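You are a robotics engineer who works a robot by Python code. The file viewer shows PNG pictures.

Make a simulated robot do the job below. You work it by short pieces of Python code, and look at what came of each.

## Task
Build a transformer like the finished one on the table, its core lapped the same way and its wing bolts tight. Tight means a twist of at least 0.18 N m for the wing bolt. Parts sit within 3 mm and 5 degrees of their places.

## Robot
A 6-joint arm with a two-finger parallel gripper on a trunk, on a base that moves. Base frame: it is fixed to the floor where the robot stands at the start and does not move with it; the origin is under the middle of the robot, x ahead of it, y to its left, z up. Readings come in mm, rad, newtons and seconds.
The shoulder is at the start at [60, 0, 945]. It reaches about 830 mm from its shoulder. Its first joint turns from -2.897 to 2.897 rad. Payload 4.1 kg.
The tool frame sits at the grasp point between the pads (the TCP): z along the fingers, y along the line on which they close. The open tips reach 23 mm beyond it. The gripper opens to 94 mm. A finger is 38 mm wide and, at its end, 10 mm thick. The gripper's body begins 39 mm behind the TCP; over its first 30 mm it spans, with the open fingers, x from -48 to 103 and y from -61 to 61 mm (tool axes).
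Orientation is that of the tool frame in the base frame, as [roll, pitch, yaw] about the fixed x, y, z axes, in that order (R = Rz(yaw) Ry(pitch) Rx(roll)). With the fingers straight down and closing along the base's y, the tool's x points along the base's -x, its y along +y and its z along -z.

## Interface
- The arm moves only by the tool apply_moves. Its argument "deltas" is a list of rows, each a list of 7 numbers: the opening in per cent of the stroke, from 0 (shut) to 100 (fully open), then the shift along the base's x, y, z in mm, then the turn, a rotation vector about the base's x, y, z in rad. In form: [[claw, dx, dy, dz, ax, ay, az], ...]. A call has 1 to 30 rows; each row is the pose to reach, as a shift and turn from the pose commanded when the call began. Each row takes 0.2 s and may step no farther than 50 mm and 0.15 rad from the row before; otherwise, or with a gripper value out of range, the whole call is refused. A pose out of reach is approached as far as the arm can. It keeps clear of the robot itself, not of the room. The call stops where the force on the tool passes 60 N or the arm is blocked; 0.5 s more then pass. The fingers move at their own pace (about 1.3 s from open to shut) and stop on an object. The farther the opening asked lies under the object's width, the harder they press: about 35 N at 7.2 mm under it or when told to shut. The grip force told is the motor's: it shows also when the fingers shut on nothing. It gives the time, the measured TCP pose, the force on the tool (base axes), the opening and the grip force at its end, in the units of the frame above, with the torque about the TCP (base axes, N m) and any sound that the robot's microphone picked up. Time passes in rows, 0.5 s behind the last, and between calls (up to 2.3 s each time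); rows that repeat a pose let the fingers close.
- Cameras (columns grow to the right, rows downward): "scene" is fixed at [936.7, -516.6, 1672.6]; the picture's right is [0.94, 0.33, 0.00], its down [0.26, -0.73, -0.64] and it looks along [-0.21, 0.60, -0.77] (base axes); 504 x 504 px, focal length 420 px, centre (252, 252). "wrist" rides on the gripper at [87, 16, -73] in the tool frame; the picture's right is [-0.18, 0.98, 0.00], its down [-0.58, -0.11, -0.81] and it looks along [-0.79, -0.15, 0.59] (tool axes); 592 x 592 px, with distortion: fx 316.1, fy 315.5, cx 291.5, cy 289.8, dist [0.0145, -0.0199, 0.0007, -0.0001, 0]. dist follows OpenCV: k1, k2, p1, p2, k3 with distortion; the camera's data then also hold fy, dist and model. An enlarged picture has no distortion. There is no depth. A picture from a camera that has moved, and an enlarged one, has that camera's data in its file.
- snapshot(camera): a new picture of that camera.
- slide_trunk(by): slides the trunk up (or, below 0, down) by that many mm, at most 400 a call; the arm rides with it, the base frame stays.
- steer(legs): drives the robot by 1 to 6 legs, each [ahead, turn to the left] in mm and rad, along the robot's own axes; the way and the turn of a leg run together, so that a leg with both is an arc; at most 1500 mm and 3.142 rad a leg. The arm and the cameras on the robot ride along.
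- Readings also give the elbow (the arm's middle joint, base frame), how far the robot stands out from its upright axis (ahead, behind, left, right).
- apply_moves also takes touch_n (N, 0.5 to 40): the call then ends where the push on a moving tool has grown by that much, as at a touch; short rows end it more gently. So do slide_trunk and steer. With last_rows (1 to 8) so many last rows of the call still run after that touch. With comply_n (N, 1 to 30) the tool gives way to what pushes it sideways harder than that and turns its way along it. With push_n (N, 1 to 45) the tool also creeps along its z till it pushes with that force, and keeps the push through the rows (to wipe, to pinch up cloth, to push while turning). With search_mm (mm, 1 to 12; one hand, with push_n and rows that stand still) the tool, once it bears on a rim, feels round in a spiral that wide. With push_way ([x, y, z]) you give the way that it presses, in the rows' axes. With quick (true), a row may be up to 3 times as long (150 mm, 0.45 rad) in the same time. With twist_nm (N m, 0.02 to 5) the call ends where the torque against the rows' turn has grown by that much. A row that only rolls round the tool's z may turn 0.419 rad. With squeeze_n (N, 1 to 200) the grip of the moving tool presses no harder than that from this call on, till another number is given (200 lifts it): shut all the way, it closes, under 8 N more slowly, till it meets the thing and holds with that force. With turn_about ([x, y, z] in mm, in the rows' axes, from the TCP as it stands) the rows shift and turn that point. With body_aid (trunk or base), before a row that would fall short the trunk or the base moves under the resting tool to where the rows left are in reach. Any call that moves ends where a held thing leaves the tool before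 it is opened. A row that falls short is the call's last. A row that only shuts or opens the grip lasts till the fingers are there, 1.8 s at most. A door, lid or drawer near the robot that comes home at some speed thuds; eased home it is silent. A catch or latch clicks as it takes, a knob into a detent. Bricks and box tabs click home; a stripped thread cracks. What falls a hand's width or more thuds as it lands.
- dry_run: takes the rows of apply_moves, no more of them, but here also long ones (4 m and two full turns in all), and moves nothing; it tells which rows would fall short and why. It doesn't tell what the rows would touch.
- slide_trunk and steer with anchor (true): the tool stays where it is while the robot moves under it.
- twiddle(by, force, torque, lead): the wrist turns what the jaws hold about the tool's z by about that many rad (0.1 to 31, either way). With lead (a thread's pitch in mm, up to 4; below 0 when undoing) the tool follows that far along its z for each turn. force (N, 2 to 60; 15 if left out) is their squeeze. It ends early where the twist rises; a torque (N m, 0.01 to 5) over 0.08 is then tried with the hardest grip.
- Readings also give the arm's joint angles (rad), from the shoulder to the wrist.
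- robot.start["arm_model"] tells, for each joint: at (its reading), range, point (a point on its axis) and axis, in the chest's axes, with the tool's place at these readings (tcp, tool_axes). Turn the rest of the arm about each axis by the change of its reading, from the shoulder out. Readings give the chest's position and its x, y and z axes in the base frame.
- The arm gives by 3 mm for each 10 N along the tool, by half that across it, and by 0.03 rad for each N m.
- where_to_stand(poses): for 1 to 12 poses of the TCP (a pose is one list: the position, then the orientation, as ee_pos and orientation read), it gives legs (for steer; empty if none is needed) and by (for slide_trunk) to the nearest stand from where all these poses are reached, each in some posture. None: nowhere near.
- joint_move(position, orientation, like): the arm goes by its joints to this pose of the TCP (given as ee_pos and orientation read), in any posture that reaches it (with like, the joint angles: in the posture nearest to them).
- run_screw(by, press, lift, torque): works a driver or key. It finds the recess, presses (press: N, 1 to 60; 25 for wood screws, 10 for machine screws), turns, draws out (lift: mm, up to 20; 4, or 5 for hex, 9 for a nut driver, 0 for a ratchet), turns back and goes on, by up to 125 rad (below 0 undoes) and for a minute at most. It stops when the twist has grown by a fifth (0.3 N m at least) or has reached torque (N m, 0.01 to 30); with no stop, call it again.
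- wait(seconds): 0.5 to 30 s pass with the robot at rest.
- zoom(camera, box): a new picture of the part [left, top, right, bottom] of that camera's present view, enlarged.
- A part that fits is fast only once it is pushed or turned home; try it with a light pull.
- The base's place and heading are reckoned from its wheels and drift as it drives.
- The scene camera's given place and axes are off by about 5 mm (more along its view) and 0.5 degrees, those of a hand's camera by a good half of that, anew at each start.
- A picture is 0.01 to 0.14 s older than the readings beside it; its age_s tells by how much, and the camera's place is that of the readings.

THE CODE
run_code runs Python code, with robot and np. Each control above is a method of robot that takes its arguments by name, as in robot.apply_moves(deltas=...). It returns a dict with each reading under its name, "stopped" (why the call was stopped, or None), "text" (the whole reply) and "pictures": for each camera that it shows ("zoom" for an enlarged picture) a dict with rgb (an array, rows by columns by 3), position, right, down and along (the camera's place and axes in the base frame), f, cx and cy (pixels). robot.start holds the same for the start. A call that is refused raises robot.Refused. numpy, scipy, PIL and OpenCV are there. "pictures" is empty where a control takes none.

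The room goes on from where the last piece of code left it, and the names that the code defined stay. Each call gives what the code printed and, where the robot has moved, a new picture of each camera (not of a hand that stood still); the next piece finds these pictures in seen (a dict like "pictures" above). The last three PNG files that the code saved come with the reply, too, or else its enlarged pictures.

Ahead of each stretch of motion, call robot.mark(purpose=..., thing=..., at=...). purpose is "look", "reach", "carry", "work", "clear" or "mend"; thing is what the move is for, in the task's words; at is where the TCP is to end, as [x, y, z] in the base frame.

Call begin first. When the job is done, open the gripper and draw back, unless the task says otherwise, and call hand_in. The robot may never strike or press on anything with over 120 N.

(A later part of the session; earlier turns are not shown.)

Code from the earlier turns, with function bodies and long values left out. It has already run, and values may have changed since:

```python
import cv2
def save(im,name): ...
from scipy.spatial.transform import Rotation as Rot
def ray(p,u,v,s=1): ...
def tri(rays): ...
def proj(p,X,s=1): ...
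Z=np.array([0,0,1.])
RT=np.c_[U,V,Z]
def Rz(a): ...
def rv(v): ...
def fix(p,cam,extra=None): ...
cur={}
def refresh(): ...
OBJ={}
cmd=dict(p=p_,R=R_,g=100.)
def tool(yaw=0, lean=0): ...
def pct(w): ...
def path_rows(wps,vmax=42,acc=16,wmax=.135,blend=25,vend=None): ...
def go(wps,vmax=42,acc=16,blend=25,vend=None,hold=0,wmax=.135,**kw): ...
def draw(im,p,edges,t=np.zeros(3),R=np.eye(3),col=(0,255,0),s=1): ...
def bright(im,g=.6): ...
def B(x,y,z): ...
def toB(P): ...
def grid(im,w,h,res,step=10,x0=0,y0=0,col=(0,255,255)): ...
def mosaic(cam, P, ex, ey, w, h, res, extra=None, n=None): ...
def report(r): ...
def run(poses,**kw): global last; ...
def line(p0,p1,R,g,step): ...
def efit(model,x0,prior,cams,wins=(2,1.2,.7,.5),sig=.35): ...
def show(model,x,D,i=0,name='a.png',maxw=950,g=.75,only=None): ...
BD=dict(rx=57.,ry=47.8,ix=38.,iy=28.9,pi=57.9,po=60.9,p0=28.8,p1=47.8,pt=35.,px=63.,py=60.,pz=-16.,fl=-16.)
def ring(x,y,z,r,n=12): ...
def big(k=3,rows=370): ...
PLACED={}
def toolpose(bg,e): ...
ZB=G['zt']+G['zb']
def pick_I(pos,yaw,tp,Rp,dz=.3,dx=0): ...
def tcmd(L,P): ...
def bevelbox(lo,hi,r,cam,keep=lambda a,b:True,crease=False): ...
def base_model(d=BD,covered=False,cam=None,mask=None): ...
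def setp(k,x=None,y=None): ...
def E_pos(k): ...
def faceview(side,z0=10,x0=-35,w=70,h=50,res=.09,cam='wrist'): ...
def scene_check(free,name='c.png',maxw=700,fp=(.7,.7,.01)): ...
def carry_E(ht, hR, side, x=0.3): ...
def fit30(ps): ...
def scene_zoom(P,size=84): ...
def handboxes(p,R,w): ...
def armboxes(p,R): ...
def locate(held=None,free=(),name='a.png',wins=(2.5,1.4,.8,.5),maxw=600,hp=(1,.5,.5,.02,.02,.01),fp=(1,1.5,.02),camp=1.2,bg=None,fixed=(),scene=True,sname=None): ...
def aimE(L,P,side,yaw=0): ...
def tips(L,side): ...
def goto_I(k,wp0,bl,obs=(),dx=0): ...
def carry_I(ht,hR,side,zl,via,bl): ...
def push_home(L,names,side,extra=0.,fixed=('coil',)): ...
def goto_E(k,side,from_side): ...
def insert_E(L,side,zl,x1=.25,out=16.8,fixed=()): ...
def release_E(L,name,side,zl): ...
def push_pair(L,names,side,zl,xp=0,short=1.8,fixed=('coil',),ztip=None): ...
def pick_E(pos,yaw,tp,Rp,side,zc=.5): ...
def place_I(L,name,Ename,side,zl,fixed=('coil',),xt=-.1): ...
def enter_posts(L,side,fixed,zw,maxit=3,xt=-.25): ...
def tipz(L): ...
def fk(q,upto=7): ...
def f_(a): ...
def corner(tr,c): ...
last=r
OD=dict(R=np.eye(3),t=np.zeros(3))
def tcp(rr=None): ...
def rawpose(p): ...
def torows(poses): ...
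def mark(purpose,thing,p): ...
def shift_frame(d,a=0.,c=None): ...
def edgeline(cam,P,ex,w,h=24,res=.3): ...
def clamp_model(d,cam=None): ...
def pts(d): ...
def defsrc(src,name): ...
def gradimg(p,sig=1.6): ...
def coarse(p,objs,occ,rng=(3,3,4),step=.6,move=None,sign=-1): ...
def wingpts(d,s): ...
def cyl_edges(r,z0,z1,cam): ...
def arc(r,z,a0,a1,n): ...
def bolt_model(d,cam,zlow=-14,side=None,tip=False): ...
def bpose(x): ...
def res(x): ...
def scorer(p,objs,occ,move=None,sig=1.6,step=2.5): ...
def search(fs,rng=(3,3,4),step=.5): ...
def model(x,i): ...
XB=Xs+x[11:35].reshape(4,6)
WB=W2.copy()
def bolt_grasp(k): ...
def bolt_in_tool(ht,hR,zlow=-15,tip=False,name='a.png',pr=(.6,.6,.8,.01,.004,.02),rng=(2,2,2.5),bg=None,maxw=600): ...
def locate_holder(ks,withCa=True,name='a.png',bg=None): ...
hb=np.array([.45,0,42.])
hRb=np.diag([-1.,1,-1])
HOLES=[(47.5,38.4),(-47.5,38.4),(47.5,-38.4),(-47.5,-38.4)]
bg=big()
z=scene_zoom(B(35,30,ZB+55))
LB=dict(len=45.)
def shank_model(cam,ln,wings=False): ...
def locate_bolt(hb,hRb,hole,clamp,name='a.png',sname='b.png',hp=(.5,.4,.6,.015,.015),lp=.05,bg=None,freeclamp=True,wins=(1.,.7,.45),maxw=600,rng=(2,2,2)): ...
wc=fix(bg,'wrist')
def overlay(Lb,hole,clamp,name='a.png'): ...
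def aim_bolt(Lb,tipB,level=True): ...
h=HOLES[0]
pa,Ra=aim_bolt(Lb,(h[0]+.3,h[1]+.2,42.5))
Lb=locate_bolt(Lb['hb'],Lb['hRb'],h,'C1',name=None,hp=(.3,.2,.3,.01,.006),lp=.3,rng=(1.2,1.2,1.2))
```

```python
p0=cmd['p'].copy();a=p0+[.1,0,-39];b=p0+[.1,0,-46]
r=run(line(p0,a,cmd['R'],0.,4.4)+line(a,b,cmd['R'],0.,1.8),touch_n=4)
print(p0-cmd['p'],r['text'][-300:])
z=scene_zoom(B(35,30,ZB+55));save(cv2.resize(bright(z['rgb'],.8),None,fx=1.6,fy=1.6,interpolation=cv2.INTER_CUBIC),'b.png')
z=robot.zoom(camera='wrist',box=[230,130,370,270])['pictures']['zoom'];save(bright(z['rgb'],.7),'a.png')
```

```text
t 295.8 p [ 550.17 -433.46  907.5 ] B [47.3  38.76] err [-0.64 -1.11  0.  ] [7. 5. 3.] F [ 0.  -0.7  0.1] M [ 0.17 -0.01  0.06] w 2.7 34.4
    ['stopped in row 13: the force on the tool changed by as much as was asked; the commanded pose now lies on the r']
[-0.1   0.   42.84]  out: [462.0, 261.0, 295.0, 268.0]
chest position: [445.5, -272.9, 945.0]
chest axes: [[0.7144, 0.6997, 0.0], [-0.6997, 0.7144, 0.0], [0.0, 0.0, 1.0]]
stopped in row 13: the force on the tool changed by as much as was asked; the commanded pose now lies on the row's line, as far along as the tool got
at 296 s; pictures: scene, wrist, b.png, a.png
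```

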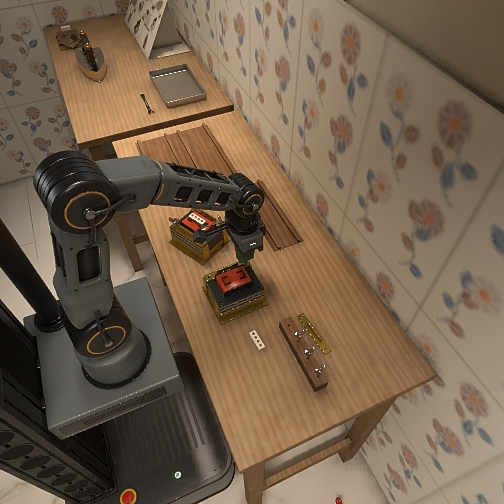

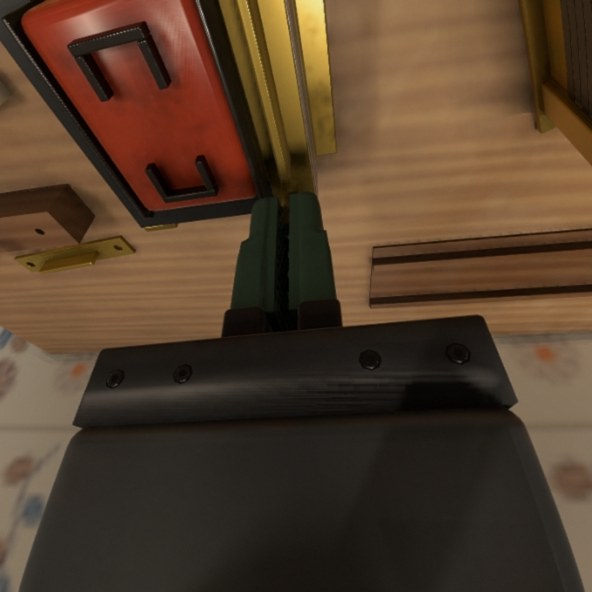

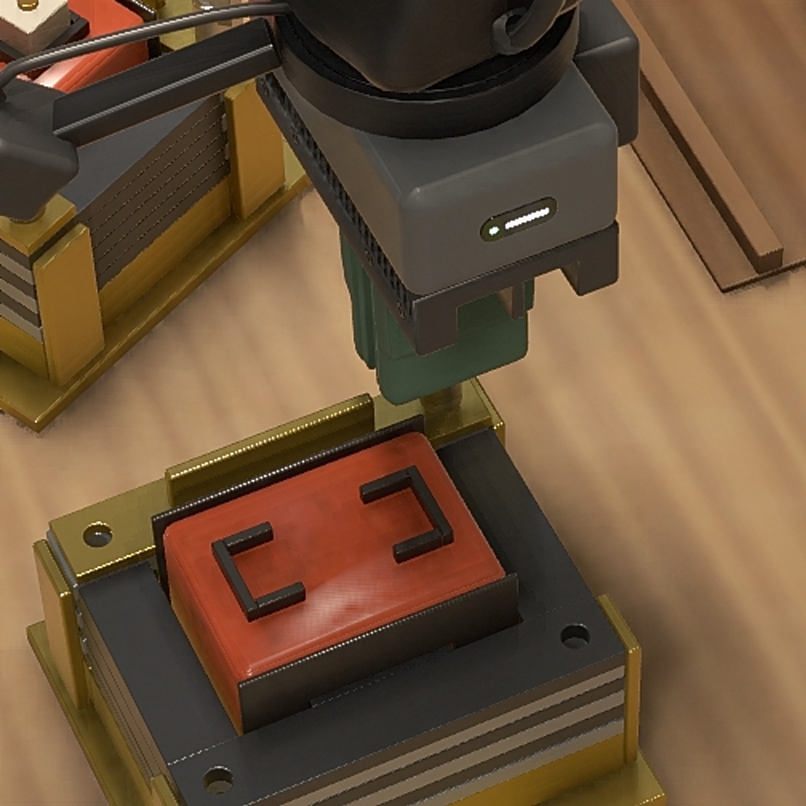

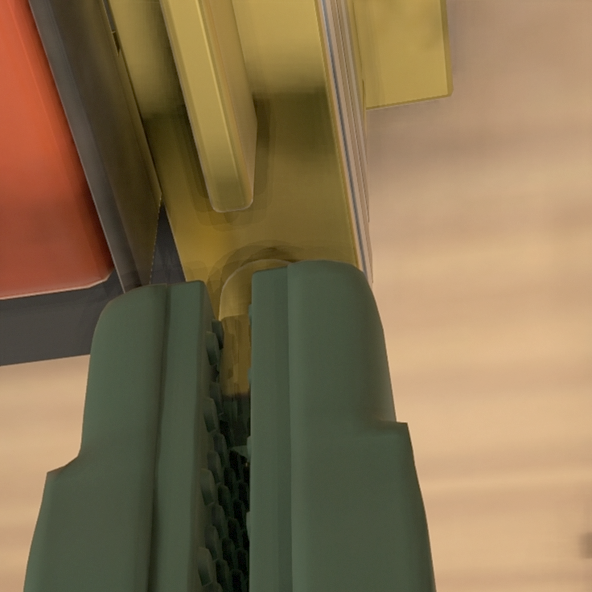

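```python
def hub_model(cam):
    rh=WB[1];a=np.arctan2(cam[1],cam[0])
    return cyl_edges(rh,0.5,11,cam)+arc(rh-.25,.1,a-1.4,a+1.4,8),[([-3.6,-3.6,0.5],[3.6,3.6,15])]
L=locate(fixed=['coil','C1','E6'],maxw=800,sname='b.png')
print('tcp-hole',L['tB']-[*h,0],'tool z tilt deg',np.degrees(Rz(OBJ['B'][2]).T@L['R'][:,2])[:2])
hubw=L['p']+L['R']@Lb['hb'];print('hub by old grip',toB(hubw)-[*h,ZB],'wing centre',toB(L['p']+L['R']@[Lb['hb'][0],0,18])-[*h,ZB])
im=bright(mosaic('scene',B(*h,ZB+46),np.array([.93,-.37,0]),Z,30,30,.05),.6);save(grid(im,30,30,.05,2,0,46),'c.png')
```

```text
coarse [-0.4 -0.2  0.8] 0.62
cam e [-1.05 -0.38  1.11] [ 2.5 -3.3  0.8] sd [0.17 0.11 0.12] scene e [-0.04  0.04 -0.09] tcp in B [46.49 39.23 86.51] yaw 0.11 -cmd [-1.51 -0.6   1.68]
tcp-hole [-1.01  0.83 86.51] tool z tilt deg [ 0.11 -1.49]
hub by old grip [-0.67  0.35 43.7 ] wing centre [-0.72  0.36 68.51]
at 296 s; pictures: a.png, b.png, c.png
```

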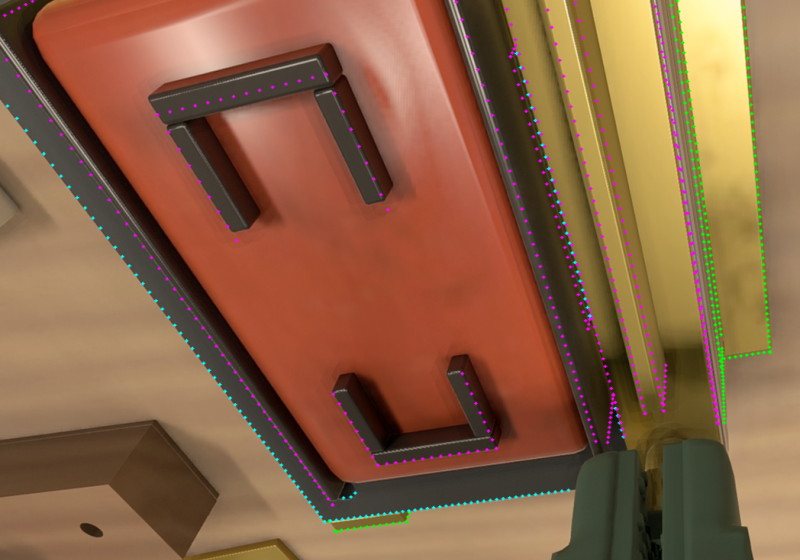

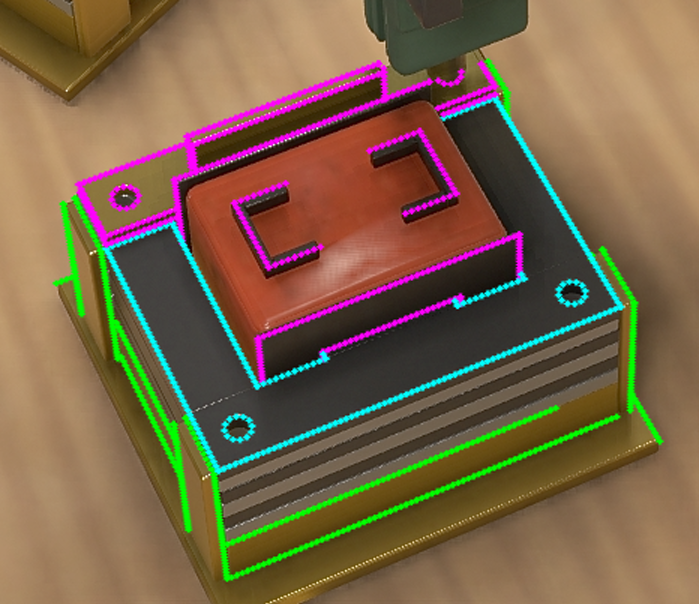

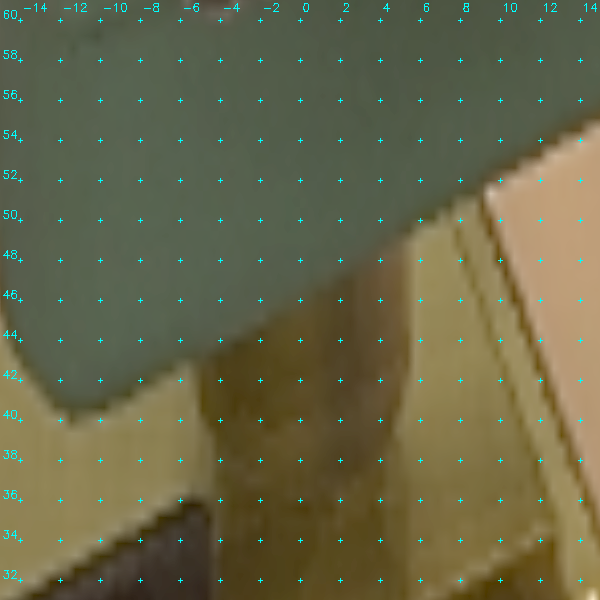

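```python
mark('work','wing bolt',B(*h,ZB+82.5))
Rv=tool(OBJ['B'][2]);pv=tcmd(L,(h[0]-.45,h[1]+.15,L['tB'][2]))
run([((cmd['p']+pv)/2,rv(Rot.from_matrix(Rv@cmd['R'].T).as_rotvec()/2)@cmd['R'],0.),(pv,Rv,0.)])
JL="joints allow a turn about the tool's z of";print(last[JL],last['joint angles'])
def ramp(total,vmax=.41,acc=.14,dec=None):
    s=np.linspace(0,abs(total),400);v=np.minimum(vmax,np.minimum(np.sqrt(2*acc*s+.002),np.sqrt(2*(dec or acc)*(abs(total)-s)+.002)))
    t=np.r_[0,np.cumsum(np.diff(s)*2/(v[1:]+v[:-1]))];N=max(1,int(np.ceil(t[-1])));return np.sign(total)*np.interp(np.arange(1,N+1)*t[-1]/N,t,s)
def yaw_of(R): return np.arctan2(-R[0,1],R[1,1])
def roll(angs,g,dz=None,**kw):
    """clockwise (from above) rolls about the tool's z"""
    global last
    z=RT@OD['R'].T@cmd['R'][:,2];rows=[[float(g),0.,0.,float(0 if dz is None else dz[i])]+[float(a*c) for c in z] for i,a in enumerate(angs)]
    q0=last['joint angles'][6];z0=tcp()[0][2];r=robot.apply_moves(deltas=rows,**kw);last=r;q1=r['joint angles'][6]
    a=angs[-1] if not r['stopped'] else q1-q0
    cmd['R']=rv(cmd['R'][:,2]*a)@cmd['R'];cmd['g']=g
    if dz is not None and not r['stopped']: cmd['p']=cmd['p']+[0,0,dz[-1]]
    report(r);print('   q7',q0,'->',q1,'dz',round(tcp()[0][2]-z0,2));refresh();return r
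a=min(last[JL][0]-.06,2.8)
r=roll(ramp(a,.3),0.,push_n=4,twist_nm=.15);print(r['text'])
```

```text
t 296.4 p [ 550.18 -433.88  907.6 ] B [47.29 38.34] err [-1.23 -0.88  0.1 ] [-7.  2.  4.] F [-0.8 -2.6  0.2] M [-0.07  0.01  0.03] w 2.7 35.1
[2.793, -3.142] [-0.195, 0.094, 0.0, 2.103, -0.007, 0.949, 0.161]
t 299.0 p [ 549.83 -433.96  907.3 ] B [46.94 38.27] err [-1.58 -0.96 -0.2 ] [3. 2. 4.] F [-4.8 -1.4  5.1] M [-0.02 -0.01  0.03] w 2.7 34.7
   q7 0.161 -> 2.883 dz -0.3
time_s: 299.0
ee_pos: [692.0, 63.3, 907.3]
orientation: [-3.138, 0.0, 1.221]
contact_force: [-2.6, -4.3, 5.1]
torque: [-0.01, -0.02, 0.03]
width: 2.7
grasp_force: 34.7
joint angles: [-0.188, 0.091, 0.0, 2.108, 0.005, 0.942, 2.883]
elbow: [526.1, -180.8, 1252.0]
joints allow a turn about the tool's z of: [0.0, -5.76]
trunk travel left (down, up): [-375.0, 215.0]
robot x, y, heading: [443.8, -269.9, 0.773]
stands out: [525.0, 261.0, 295.0, 268.0]
chest position: [445.2, -273.3, 945.1]
chest axes: [[0.7143, 0.6998, 0.0007], [-0.6998, 0.7143, 0.0001], [-0.0004, -0.0006, 1.0]]
at 299 s; pictures: scene, wrist
```

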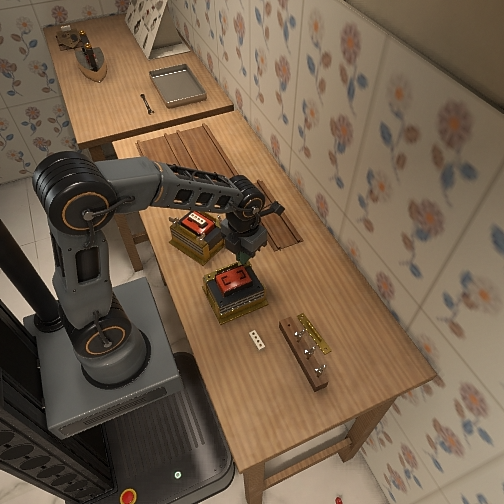

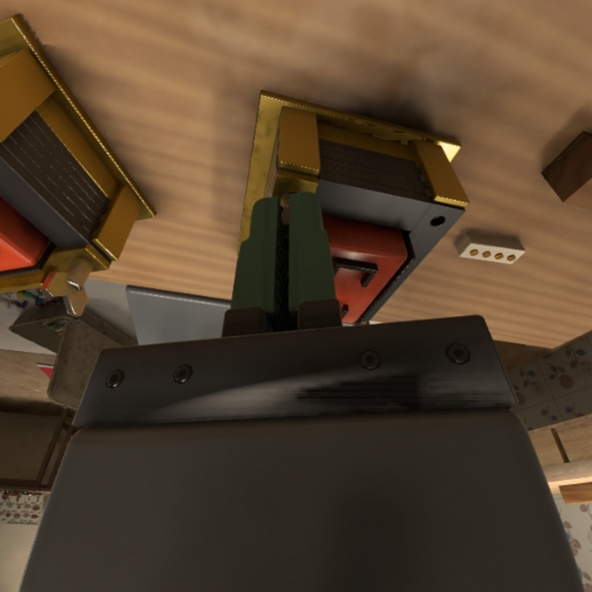

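```python
def rows_roll(angs,g,shift=(0,0,0)):
    M=RT@OD['R'].T;z=M@cmd['R'][:,2];s=M@np.array(shift,float)
    return [[float(g)]+[float(c) for c in s]+[float(a*c) for c in z] for a in angs]
GO=pct(31.5)
def wind_back(a,shift=(0,0,0)):
    global last
    rows=rows_roll([0.],GO)+rows_roll(ramp(-a),GO,shift);r=robot.apply_moves(deltas=rows);last=r
    cmd['R']=rv(-cmd['R'][:,2]*a)@cmd['R'];cmd['g']=GO;cmd['p']=cmd['p']+np.array(shift,float);report(r);print('   q7',r['joint angles'][6]);refresh();return r
print(ramp(-1.5*np.pi))
cmd['p'][2]-=1.6
r=wind_back(1.5*np.pi,(-.5,-.4,1.5))
z=robot.zoom(camera='wrist',box=[220,130,370,280])['pictures']['zoom'];save(bright(z['rgb'],.7),'a.png')
```

```text
[-0.11 -0.36 -0.74 -1.14 -1.55 -1.95 -2.36 -2.76 -3.17 -3.57 -3.97 -4.35 -4.6  -4.71]
t 303.5 p [ 550.62 -434.44  908.4 ] B [47.7  37.76] err [-0.29 -1.04  1.  ] [-1.  1.  3.] F [0.1 0.1 0.3] M [-0.01  0.01 -0.03] w 31.8 0.0
   q7 -1.822
at 303 s; pictures: scene, wrist, a.png
```

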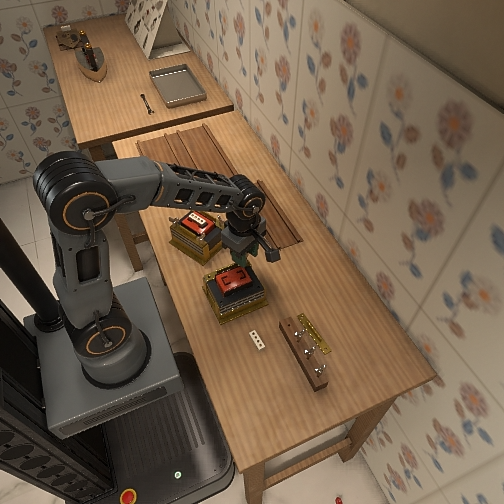

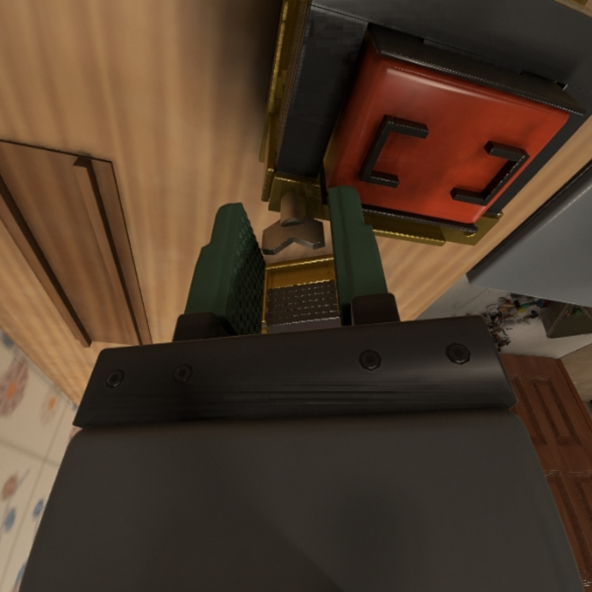

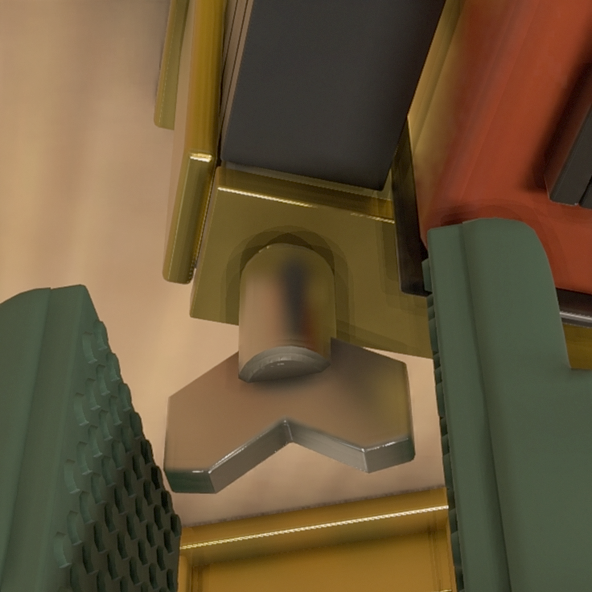

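```python
def seated(hole,z0,wyaw,name='a.png',bg=None,zr=1.6):
    """bolt standing in its hole: height of the hub, turn of the wings, and the tool's pose"""
    bg=bg or big();w=last['width'];Rb=Rz(OBJ['B'][2]);PL=dict(PLACED)
    bm=base_model(BD,True,toB(fix(bg,'wrist')['position'])-[0,0,ZB]);p=fix(bg,'wrist')
    side=tuple(np.sign(Rz(wyaw).T@(p['position']-B(*hole,ZB+z0)))[[1,0]])
    def model(x,i):
        p=fix(bg,'wrist',x[:6]);t,R=toolpose(bg,x);tb=B(hole[0]+x[6],hole[1]+x[7],ZB+z0+x[8]);Rt=rv([x[10],x[11],0])@Rz(wyaw+x[9])
        ed,bx=bolt_model(WB,Rt.T@(p['position']-tb),-9,side);objs=[bm+(B(0,0,ZB),Rb),(ed[2:],bx,tb,Rt)]
        for k,(m,a,b,z,yw) in PL.items(): objs.append((m[0] if k in('coil','C1','C2','E6') else [],m[1],B(a,b,ZB+z),Rb@Rz(yw)))
        return objs,handboxes(t,R,w),p
    pr=np.r_[1.5,1.5,1.5,.002,.002,.003,.1,.1,1,.08,.003,.003];x0=np.zeros(12)
    o,c,p=model(x0,0);s,sc_=search([scorer(p,o,c,move=[k for k in range(len(o)) if k!=1])],(3.5,3.5,4));x0[:3]=-s
    o,c,p=model(x0,0);s2,sc2=search([scorer(p,o,c,move=[1],step=1.,sig=1.2)],(0,0,zr),.2);x0[8]=s2[2]
    x,sd,D=efit(model,x0,pr,1,(.9,.6,.4))
    if name: show(model,x,D,0,name,800)
    t,R=toolpose(bg,x);tb=B(hole[0]+x[6],hole[1]+x[7],ZB+z0+x[8])
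    out=dict(p=t,R=R,c0=cmd['p'].copy(),R0=cmd['R'].copy(),z=z0+x[8],wyaw=wyaw+x[9],tB=toB(t)-[0,0,ZB],off=R.T@(tb+[0,0,24]-t),bg=bg,e=x[:6])
    print('scores',round(sc_,2),round(sc2,2),'hub z',round(out['z'],2),'+-',sd[8].round(2),'xy',x[6:8],'tilt',np.degrees(x[10:12]),'wing-tool deg',round(np.degrees((out['wyaw']-yaw_of(R)+np.pi/4)%np.pi-np.pi/4),1),'tcp-hole',out['tB']-[*hole,0],'wing in tool',out['off'])
    return out
S=seated(h,43.4,yaw_of(cmd['R'])+np.pi/2)
```

```text
scores 0.7 0.71 hub z 42.4 +- 0.14 xy [ 0.   -0.09] tilt [-0.03 -0.19] wing-tool deg 89.4 tcp-hole [ 0.08 -0.16 84.9 ] wing in tool [-0.11 -0.01 18.5 ]
at 303 s; pictures: a.png
```

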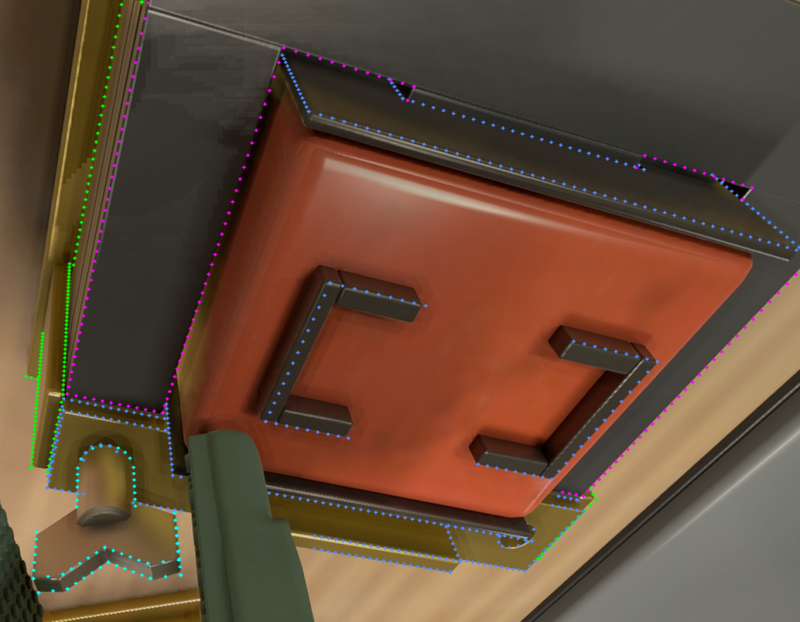

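```python
def stroke(a,vmax=.41,acc=.14,dec=None,**kw):
    global last
    q0=last['joint angles'][6];z0=tcp()[0][2];rows=rows_roll([0.],0.)+rows_roll(ramp(a,vmax,acc,dec),0.);r=robot.apply_moves(deltas=rows,**kw);last=r;q1=r['joint angles'][6]
    cmd['R']=rv(cmd['R'][:,2]*(a if not r['stopped'] else q1-q0))@cmd['R'];cmd['g']=0.;report(r);print('   q7',q0,'->',q1,'dz',round(tcp()[0][2]-z0,2));refresh();return r
r=stroke(1.5*np.pi-.01,twist_nm=.12,squeeze_n=20)
```

```text
t 308.1 p [ 550.17 -433.46  906.4 ] B [47.3  38.76] err [-0.74 -0.06 -1.  ] [-3. -3. -0.] F [ 0.2 -0.8 -0.2] M [-0.01  0.02 -0.05] w 25.0 20.0
   q7 -1.822 -> 2.885 dz -2.0
at 308 s; pictures: scene, wrist
```

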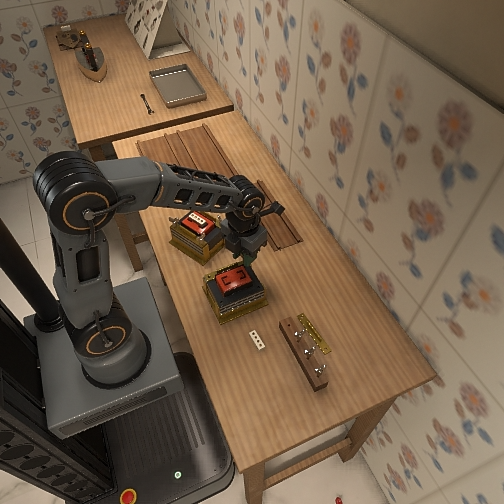

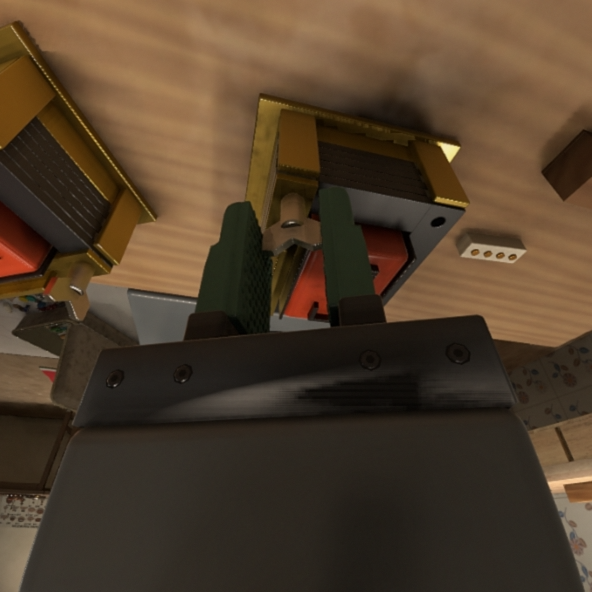

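```python
print(last['time_s'],last['joint angles'],last['width'],cmd['p'],cmd['g'])
S=seated(h,42.3,yaw_of(cmd['R'])+np.pi/2)
z=robot.zoom(camera='wrist',box=[240,150,340,250])['pictures']['zoom'];save(bright(z['rgb'],.7),'b.png')
```

```text
308.1 [-0.194, 0.091, 0.0, 2.11, -0.003, 0.937, 2.885] 25.0 [ 550.91 -433.4   907.4 ] 0.0
scores 0.69 0.66 hub z 41.78 +- 0.15 xy [0.05 0.07] tilt [ 0.05 -0.18] wing-tool deg 90.4 tcp-hole [ 0.9   0.45 84.29] wing in tool [-0.94 -0.08 18.5 ]
at 308 s; pictures: a.png, b.png
```

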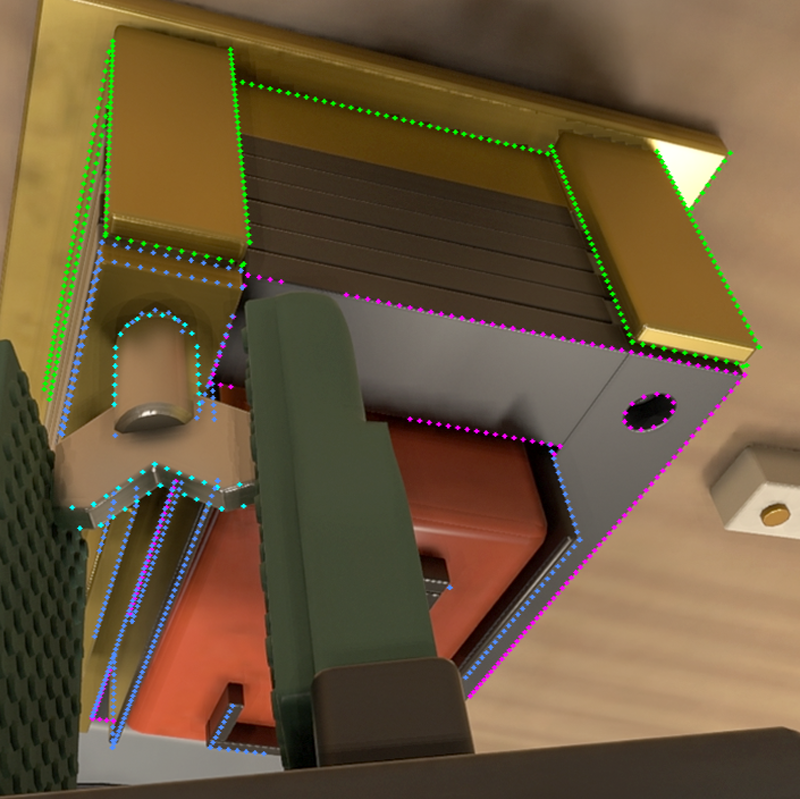

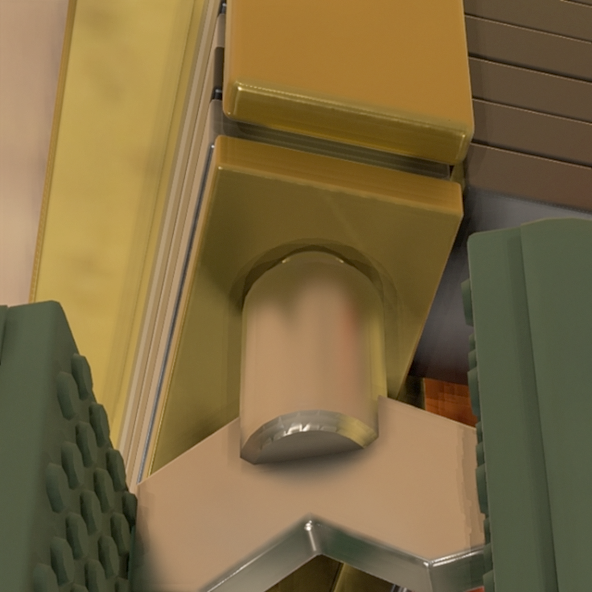

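```python
SEAT={0:dict(z=S['z'],wyaw=S['wyaw'],turned=2.72+4.71)}
def bolt_grasp(k):
    t,R=bpose(XB[k]);s=np.sign(XB[k][3])
    return t+R@[0,s*.3,42.4],Rz(-.004)@R@np.diag([-1.,1,-1])
def leave(pt,Rt,g,rise=24,zmid=None,via=None,**kw):
    """open round the wings, rise, and go on to pt"""
    p0=cmd['p'].copy();R0=cmd['R'];y0=yaw_of(R0)
    run([(p0,R0,GO)],squeeze_n=200)
    wps=[(p0+[0,0,rise],R0,GO)]+(via or [])+[(pt,Rt,g)]
    return wps
p0=cmd['p'].copy();mark('clear','wing bolt',p0+[0,0,24])
g_,Rg=bolt_grasp(1);hov=g_+[0,0,22]
wps=leave(hov,Rg,pct(16),via=[((p0+hov)/2*[1,1,0]+[0,0,945],tool(-1.3),pct(16)),(hov+[0,12,20],Rg,pct(16))])
mark('reach','wing bolt',g_)
ps=path_rows(wps,blend=[10,40,12],vend=9,wmax=.148);print(len(ps),min(p[0][2] for p in ps[2:-3]))
go(wps,blend=[10,40,12],vend=9,wmax=.148)
t_,R_=locate_holder([1,2,3]);print(t_-hov)
```

```text
t 309.7 p [ 550.3  -433.17  906.5 ] B [47.45 39.04] err [-0.6   0.23 -0.9 ] [-3. -3. -0.] F [ 0.4 -0.1 -1.3] M [ 0.01  0.01 -0.04] w 31.3 0.0
    ['mean force: [0.19, -0.28, -1.2]']
23 932.522691744488
t 314.7 p [ 584.39 -662.35  911.1 ] B [  69.91 -191.56] err [-0.89 -0.63 -0.74] [4. 1. 0.] F [0.1 0.4 0.2] M [-0.01 -0.    0.02] w 16.1 0.0
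e [-0.05 -0.33  0.23] [ 0.3  0.6 -5.5] sd [0.11 0.09 0.09] tcp [ 583.5  -663.13  911.53] tilt mrad [ 4.7  1.2 -4.8] score 0.65
[-1.78 -1.4  -0.31]
at 315 s; pictures: scene, wrist, a.png
```

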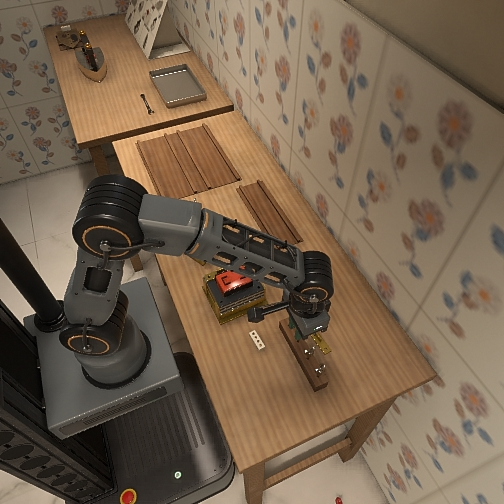

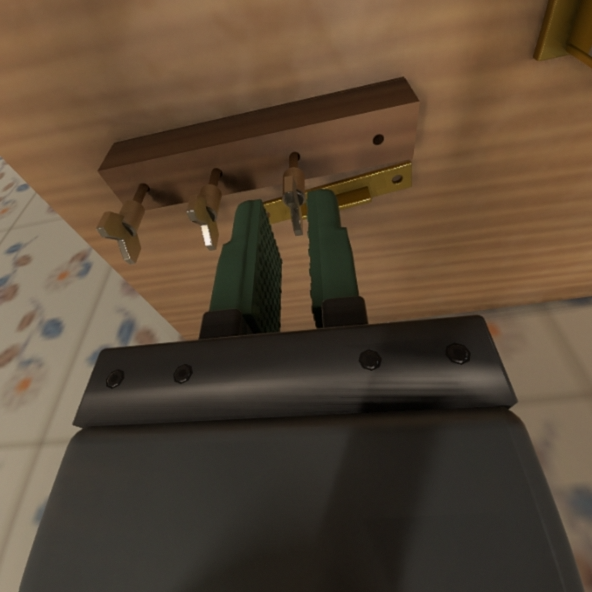

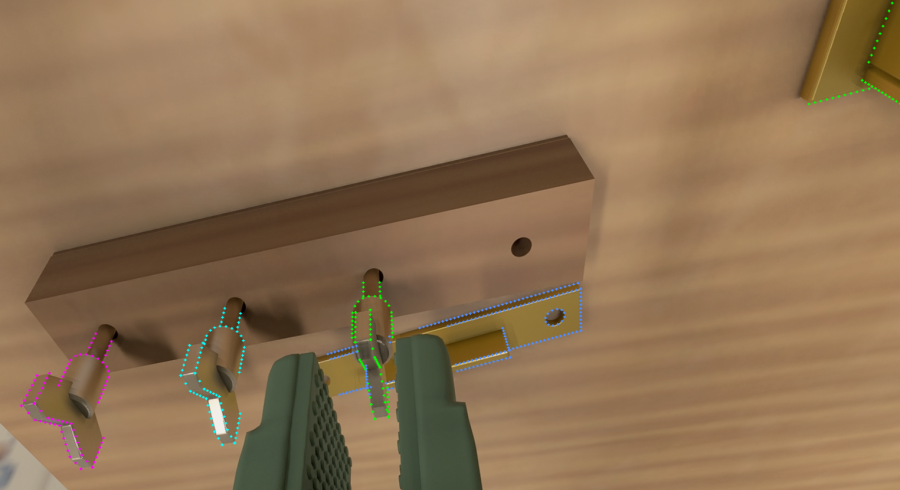

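```python
pg=cmd['p']+(hov-t_)*[.72,.72,1]+[0,0,-22]
go([(pg+[0,0,10],Rg,pct(16)),(pg,Rg,pct(16))],vmax=12,acc=8,blend=3,vend=4)
t_,R_=locate_holder([1,2,3]);print(t_-g_);t,R=bpose(XB[1]);print(R_.T@(t-t_),R_.T@(t+R@[0,0,24]-t_))
```

```text
t 316.0 p [ 585.28 -661.54  889.  ] B [  70.85 -190.81] err [-1.27 -0.84 -1.16] [ 3. -0.  1.] F [-0.1  0.1  0.2] M [0.01 0.01 0.01] w 16.1 0.1
e [ 0.72 -1.13 -1.02] [-0.8  0.2 -5.4] sd [0.1  0.08 0.1 ] tcp [ 585.58 -661.98  889.93] tilt mrad [ 4.4  1.7 -5.3] score 0.65
[ 0.31 -0.26  0.09]
[ 0.25 -0.23 42.5 ] [ 0.28 -0.12 18.5 ]
at 316 s; pictures: scene, wrist, a.png
```

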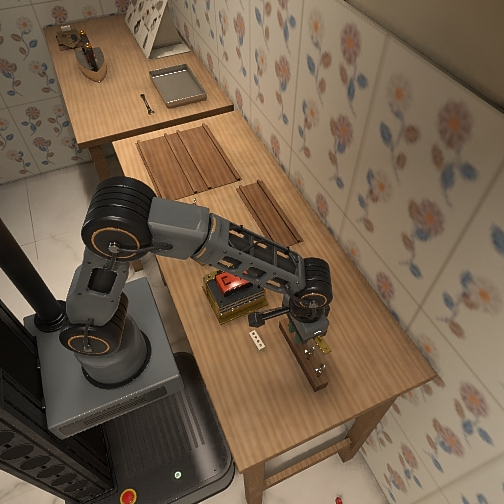

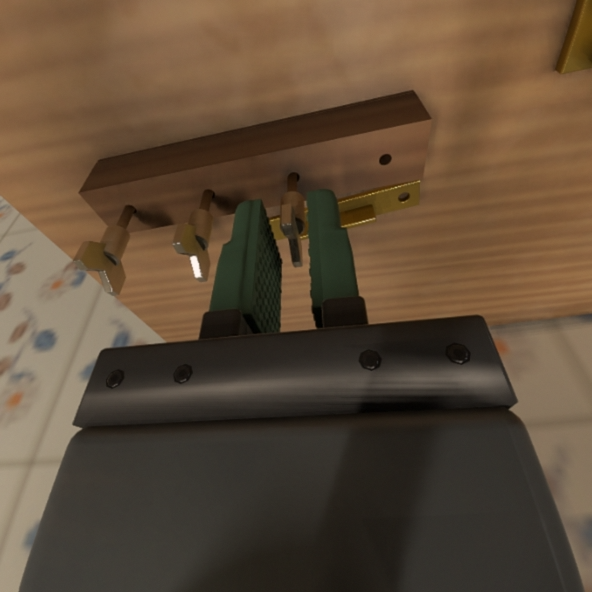

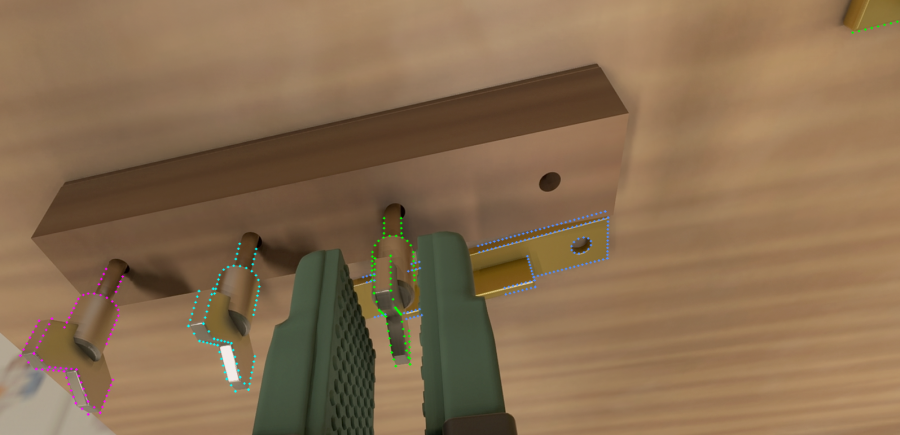

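```python
def carry_bolt(k,hole,hb,via=()):
    run([(cmd['p'],cmd['R'],0.)])
    assert 1<last['width']<6
    P=B(*hole,0);q1=-(np.arctan2(P[1]+507,P[0]-201)-.011);yw=2.80-q1+.0166
    p0=cmd['p'].copy();R0=cmd['R'];hov=B(*hole,ZB+40+6+44+hb[2]);ax=-R0[:,2];up_=(ax+Z)/2
    mark('carry','wing bolt',hov-[0,0,46])
    run(line(p0,p0+up_*14,R0,0.,7))
    d=hov-p0;d[2]=0;zt_=987.
    wps=[(p0+up_*42,R0,0.),((p0+d*.22)*[1,1,0]+[0,0,zt_-4],tool(yw*.25),0.),((p0+d*.6)*[1,1,0]+[0,0,zt_+2],tool(yw*.62),0.),(hov*[1,1,0]+[0,0,zt_-2],tool(yw*.95),0.),(hov,tool(yw),0.)]
    ps=path_rows(wps,blend=[12,30,30,14],vend=8,acc=14,wmax=.148)
    tips=np.array([p+R@[0,0,44+hb[2]] for p,R,g in ps]);print(len(ps),'tip clearance',min(np.linalg.norm(ALLOBS2-q,axis=1).min() for q in tips[4:]).round(1))
    go(wps,blend=[12,30,30,14],vend=8,acc=14,wmax=.148);print(last['joint angles'])
g=np.stack(np.meshgrid(np.arange(-37,38,2.),np.arange(-28,29,2.),[45.,55.]),-1).reshape(-1,3)
ALLOBS2=np.array([B(a,b,ZB+c) for a,b,c in g]+[B(a,b,ZB+60) for a in range(-28,29,2) for b in range(-12,13,2)]+[B(a,38.4,ZB+54) for a in range(-28,29,2)]+[np.r_[XB[k][:2]+[a,0],877] for k in(2,3) for a in range(-12,13,4)])
hb=np.array([.25,0,42.5]);hRb=np.diag([-1.,1,-1]);h=HOLES[1]
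carry_bolt(1,h,hb)
Lb=locate_bolt(hb,hRb,h,'C1',name=None,lp=.2,wins=(1.4,1,.7,.45));overlay(Lb,h,'C1')
```

```text
t 316.7 p [ 585.22 -661.62  888.9 ] B [  70.78 -190.88] err [-1.34 -0.91 -1.26] [ 3. -0.  1.] F [ 0.1 -0.6  0. ] M [ 0.01  0.02 -0.03] w 2.8 34.8
    ['mean force: [0.17, -0.15, 0.08]']
t 317.5 p [ 586.1  -660.25  904.4 ] B [  71.73 -189.55] err [-0.48  0.69  0.25] [ 3. -0.  1.] F [-0.8 -0.5 -0.2] M [-0.01 -0.    0.01] w 2.8 35.0
26 tip clearance 14.8
t 323.2 p [ 455.06 -439.96  955.2 ] B [-48.01  37.07] err [-0.44 -1.35  0.03] [-1.  2. -1.] F [-0.   0.1 -0.2] M [ 0.03  0.   -0.02] w 2.8 35.2
[-0.246, -0.276, 0.0, 2.328, 0.0, 1.091, -2.805]
coarse [0.5 0.3 2.7] 0.76 [-1.3  0.3 -0.9] 1.42 e [ 0.71 -0.15  2.22] [ 0.9  1.9 -4.1] tcp [-46.65  38.11 133.59] -cmd [ 0.85 -0.29  1.09]
in hand [-0.94 -0.11 43.45] tilt [ 0.09 -0.17] len 43.79 | clamp [ 0.54 38.89] -0.0
hub-hole [-0.17 -0.09 90.14] tip-hole [-0.39 -0.04 46.35] lean deg [ 0.29 -0.07] sd [0.13 0.09 0.2 ] [0.16 0.17]
at 323 s; pictures: scene, wrist, a.png
```

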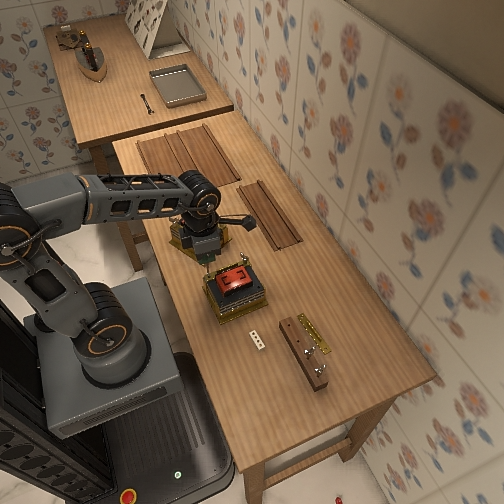

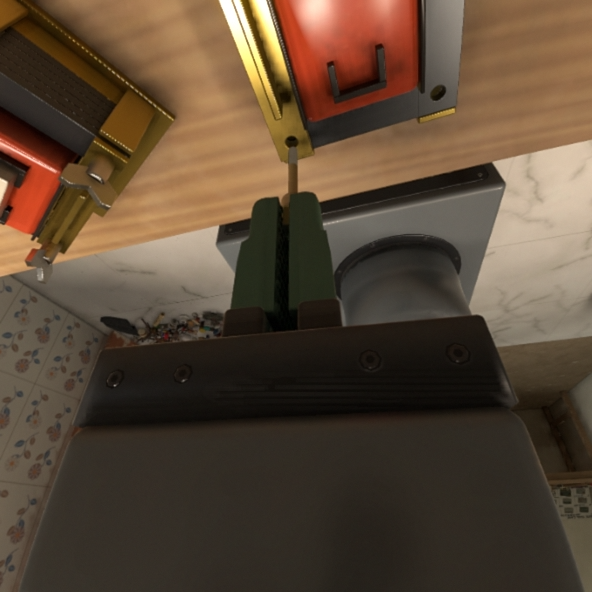

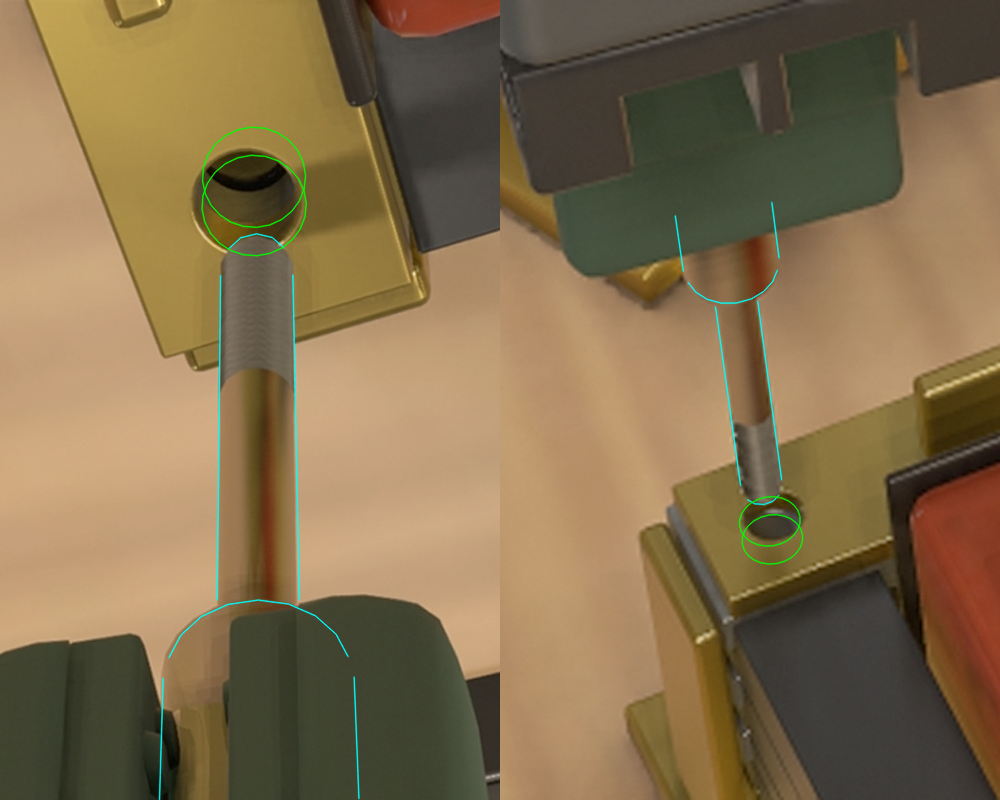

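```python
def insert_bolt(Lb,hole,off=(0,0),gain=.8,level=False):
    a,Ra=aim_bolt(Lb,(hole[0]+off[0],hole[1]+off[1],41.5),level);p0=cmd['p'].copy()
    if not level: a[:2]=p0[:2]+(a-p0)[:2]*gain
    b=a+[0,0,-37.5];c=a+[0,0,-45]
    r=run([((p0+a)/2+(a-p0)*[.3,.3,0],Ra,0.),(a,Ra,0.)]+line(a,b,Ra,0.,4.7)+line(b,c,Ra,0.,1.9),touch_n=4)
    print('tip z by travel',round(Lb['tip'][2]-(p0[2]-cmd['p'][2]),2));return r
r=insert_bolt(Lb,h,(.15,.2))
L=locate(fixed=['coil','C1','E6'],maxw=700,sname='b.png')
print('tcp-hole',L['tB']-[*h,0],'tool z tilt deg',np.degrees(Rz(OBJ['B'][2]).T@L['R'][:,2])[:2],'hub',toB(L['p']+L['R']@Lb['hb'])-[*h,ZB])
```

```text
t 326.6 p [ 455.08 -438.05  908.6 ] B [-47.9   38.98] err [-0.84  0.35  0.  ] [ 4. -0. -2.] F [ 1.  -0.7  0.7] M [ 0.13 -0.02 -0.03] w 2.7 34.4
    ['stopped in row 14: the force on the tool changed by as much as was asked; the commanded pose now lies on the r']
tip z by travel -0.23
coarse [ 2.2 -1.   1.8] 0.68
cam e [ 2.56 -1.46  1.65] [ 0.7  2.2 -4.4] sd [0.22 0.17 0.14] scene e [-0.1  -0.06  0.01] tcp in B [-46.56  38.07  86.51] yaw -7.53 -cmd [ 0.51 -0.52  0.59]
tcp-hole [ 0.94 -0.33 86.51] tool z tilt deg [-0.12  0.18] hub [-0.07  0.05 43.07]
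at 327 s; pictures: scene, wrist, a.png, b.png
```

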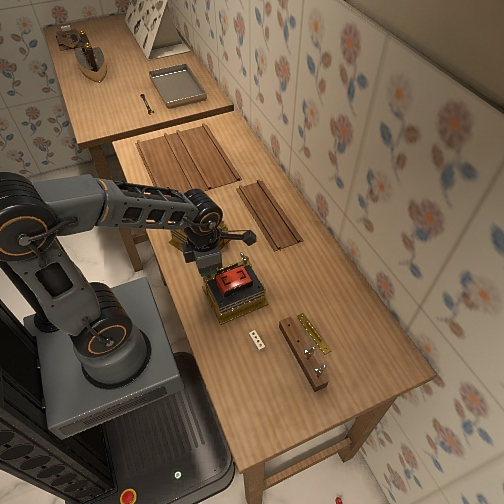

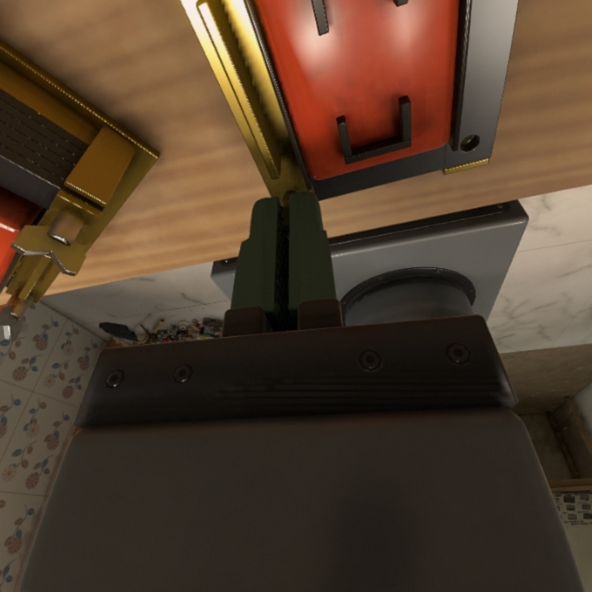

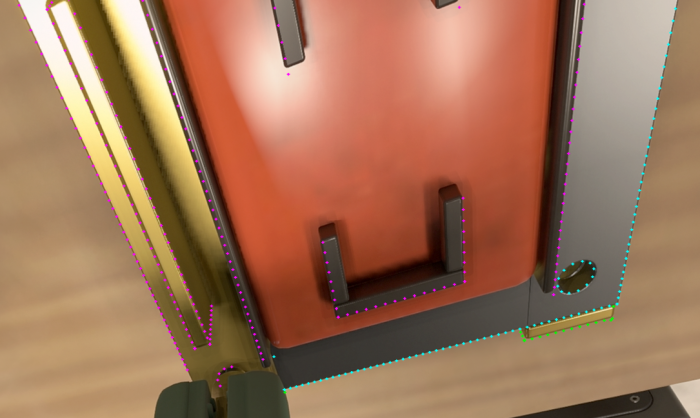

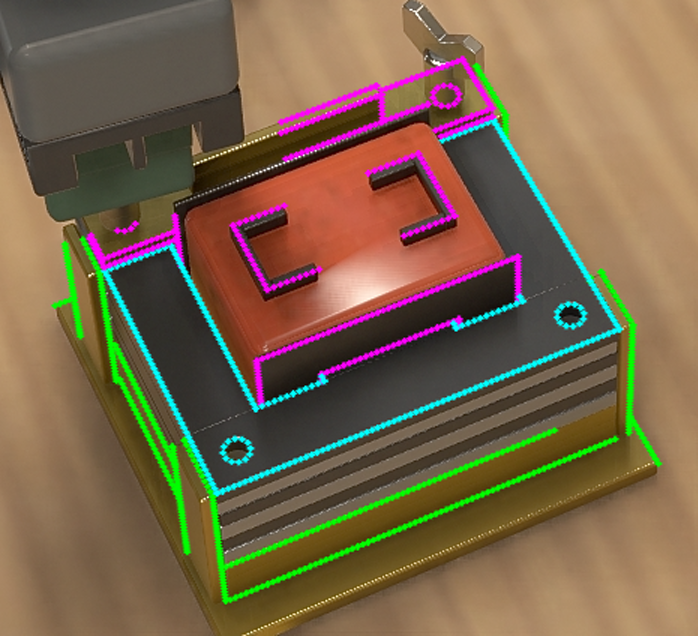

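```python
mark('work','wing bolt',B(*h,ZB+84))
def start_thread():
    a=min(last[JL][0]-.06,5.66);q0=last['joint angles'][6]
    r=roll(ramp(a,.41,.12,.14),0.,push_n=3.5,twist_nm=.12)
    return r['joint angles'][6]-q0,r
tn,r=start_thread();SEAT[1]=dict(turned=tn)
assert not r['stopped']
F=OD['R']@RT.T@np.array(r['contact_force']);cmd['p'][2]=tcp()[0][2]-.3*F[2]
r=wind_back(1.5*np.pi,(F[0]*.12,F[1]*.12,.3*F[2]+.3))
S=seated(h,42.6,yaw_of(cmd['R'])+np.pi/2)
```

```text
t 330.5 p [ 455.74 -438.81  907.6 ] B [-47.28  38.19] err [-0.19 -0.41 -1.  ] [ 1. -1. -5.] F [-0.2 -0.5  3.2] M [-0.03 -0.03  0.02] w 2.8 35.6
   q7 -2.808 -> 2.857 dz -1.0
t 334.5 p [ 455.66 -438.46  907.9 ] B [-47.34  38.54] err [-0.24 -0.    0.  ] [-1. -2.  5.] F [-0.4 -0.   0.2] M [ 0.01 -0.02  0.01] w 31.6 0.1
   q7 -1.859
scores 0.53 0.51 hub z 41.91 +- 0.14 xy [-0.21 -0.12] tilt [ 0.1  -0.18] wing-tool deg 89.1 tcp-hole [ 0.   -0.27 85.  ] wing in tool [-0.23  0.09 19.1 ]
at 334 s; pictures: scene, wrist, a.png
```

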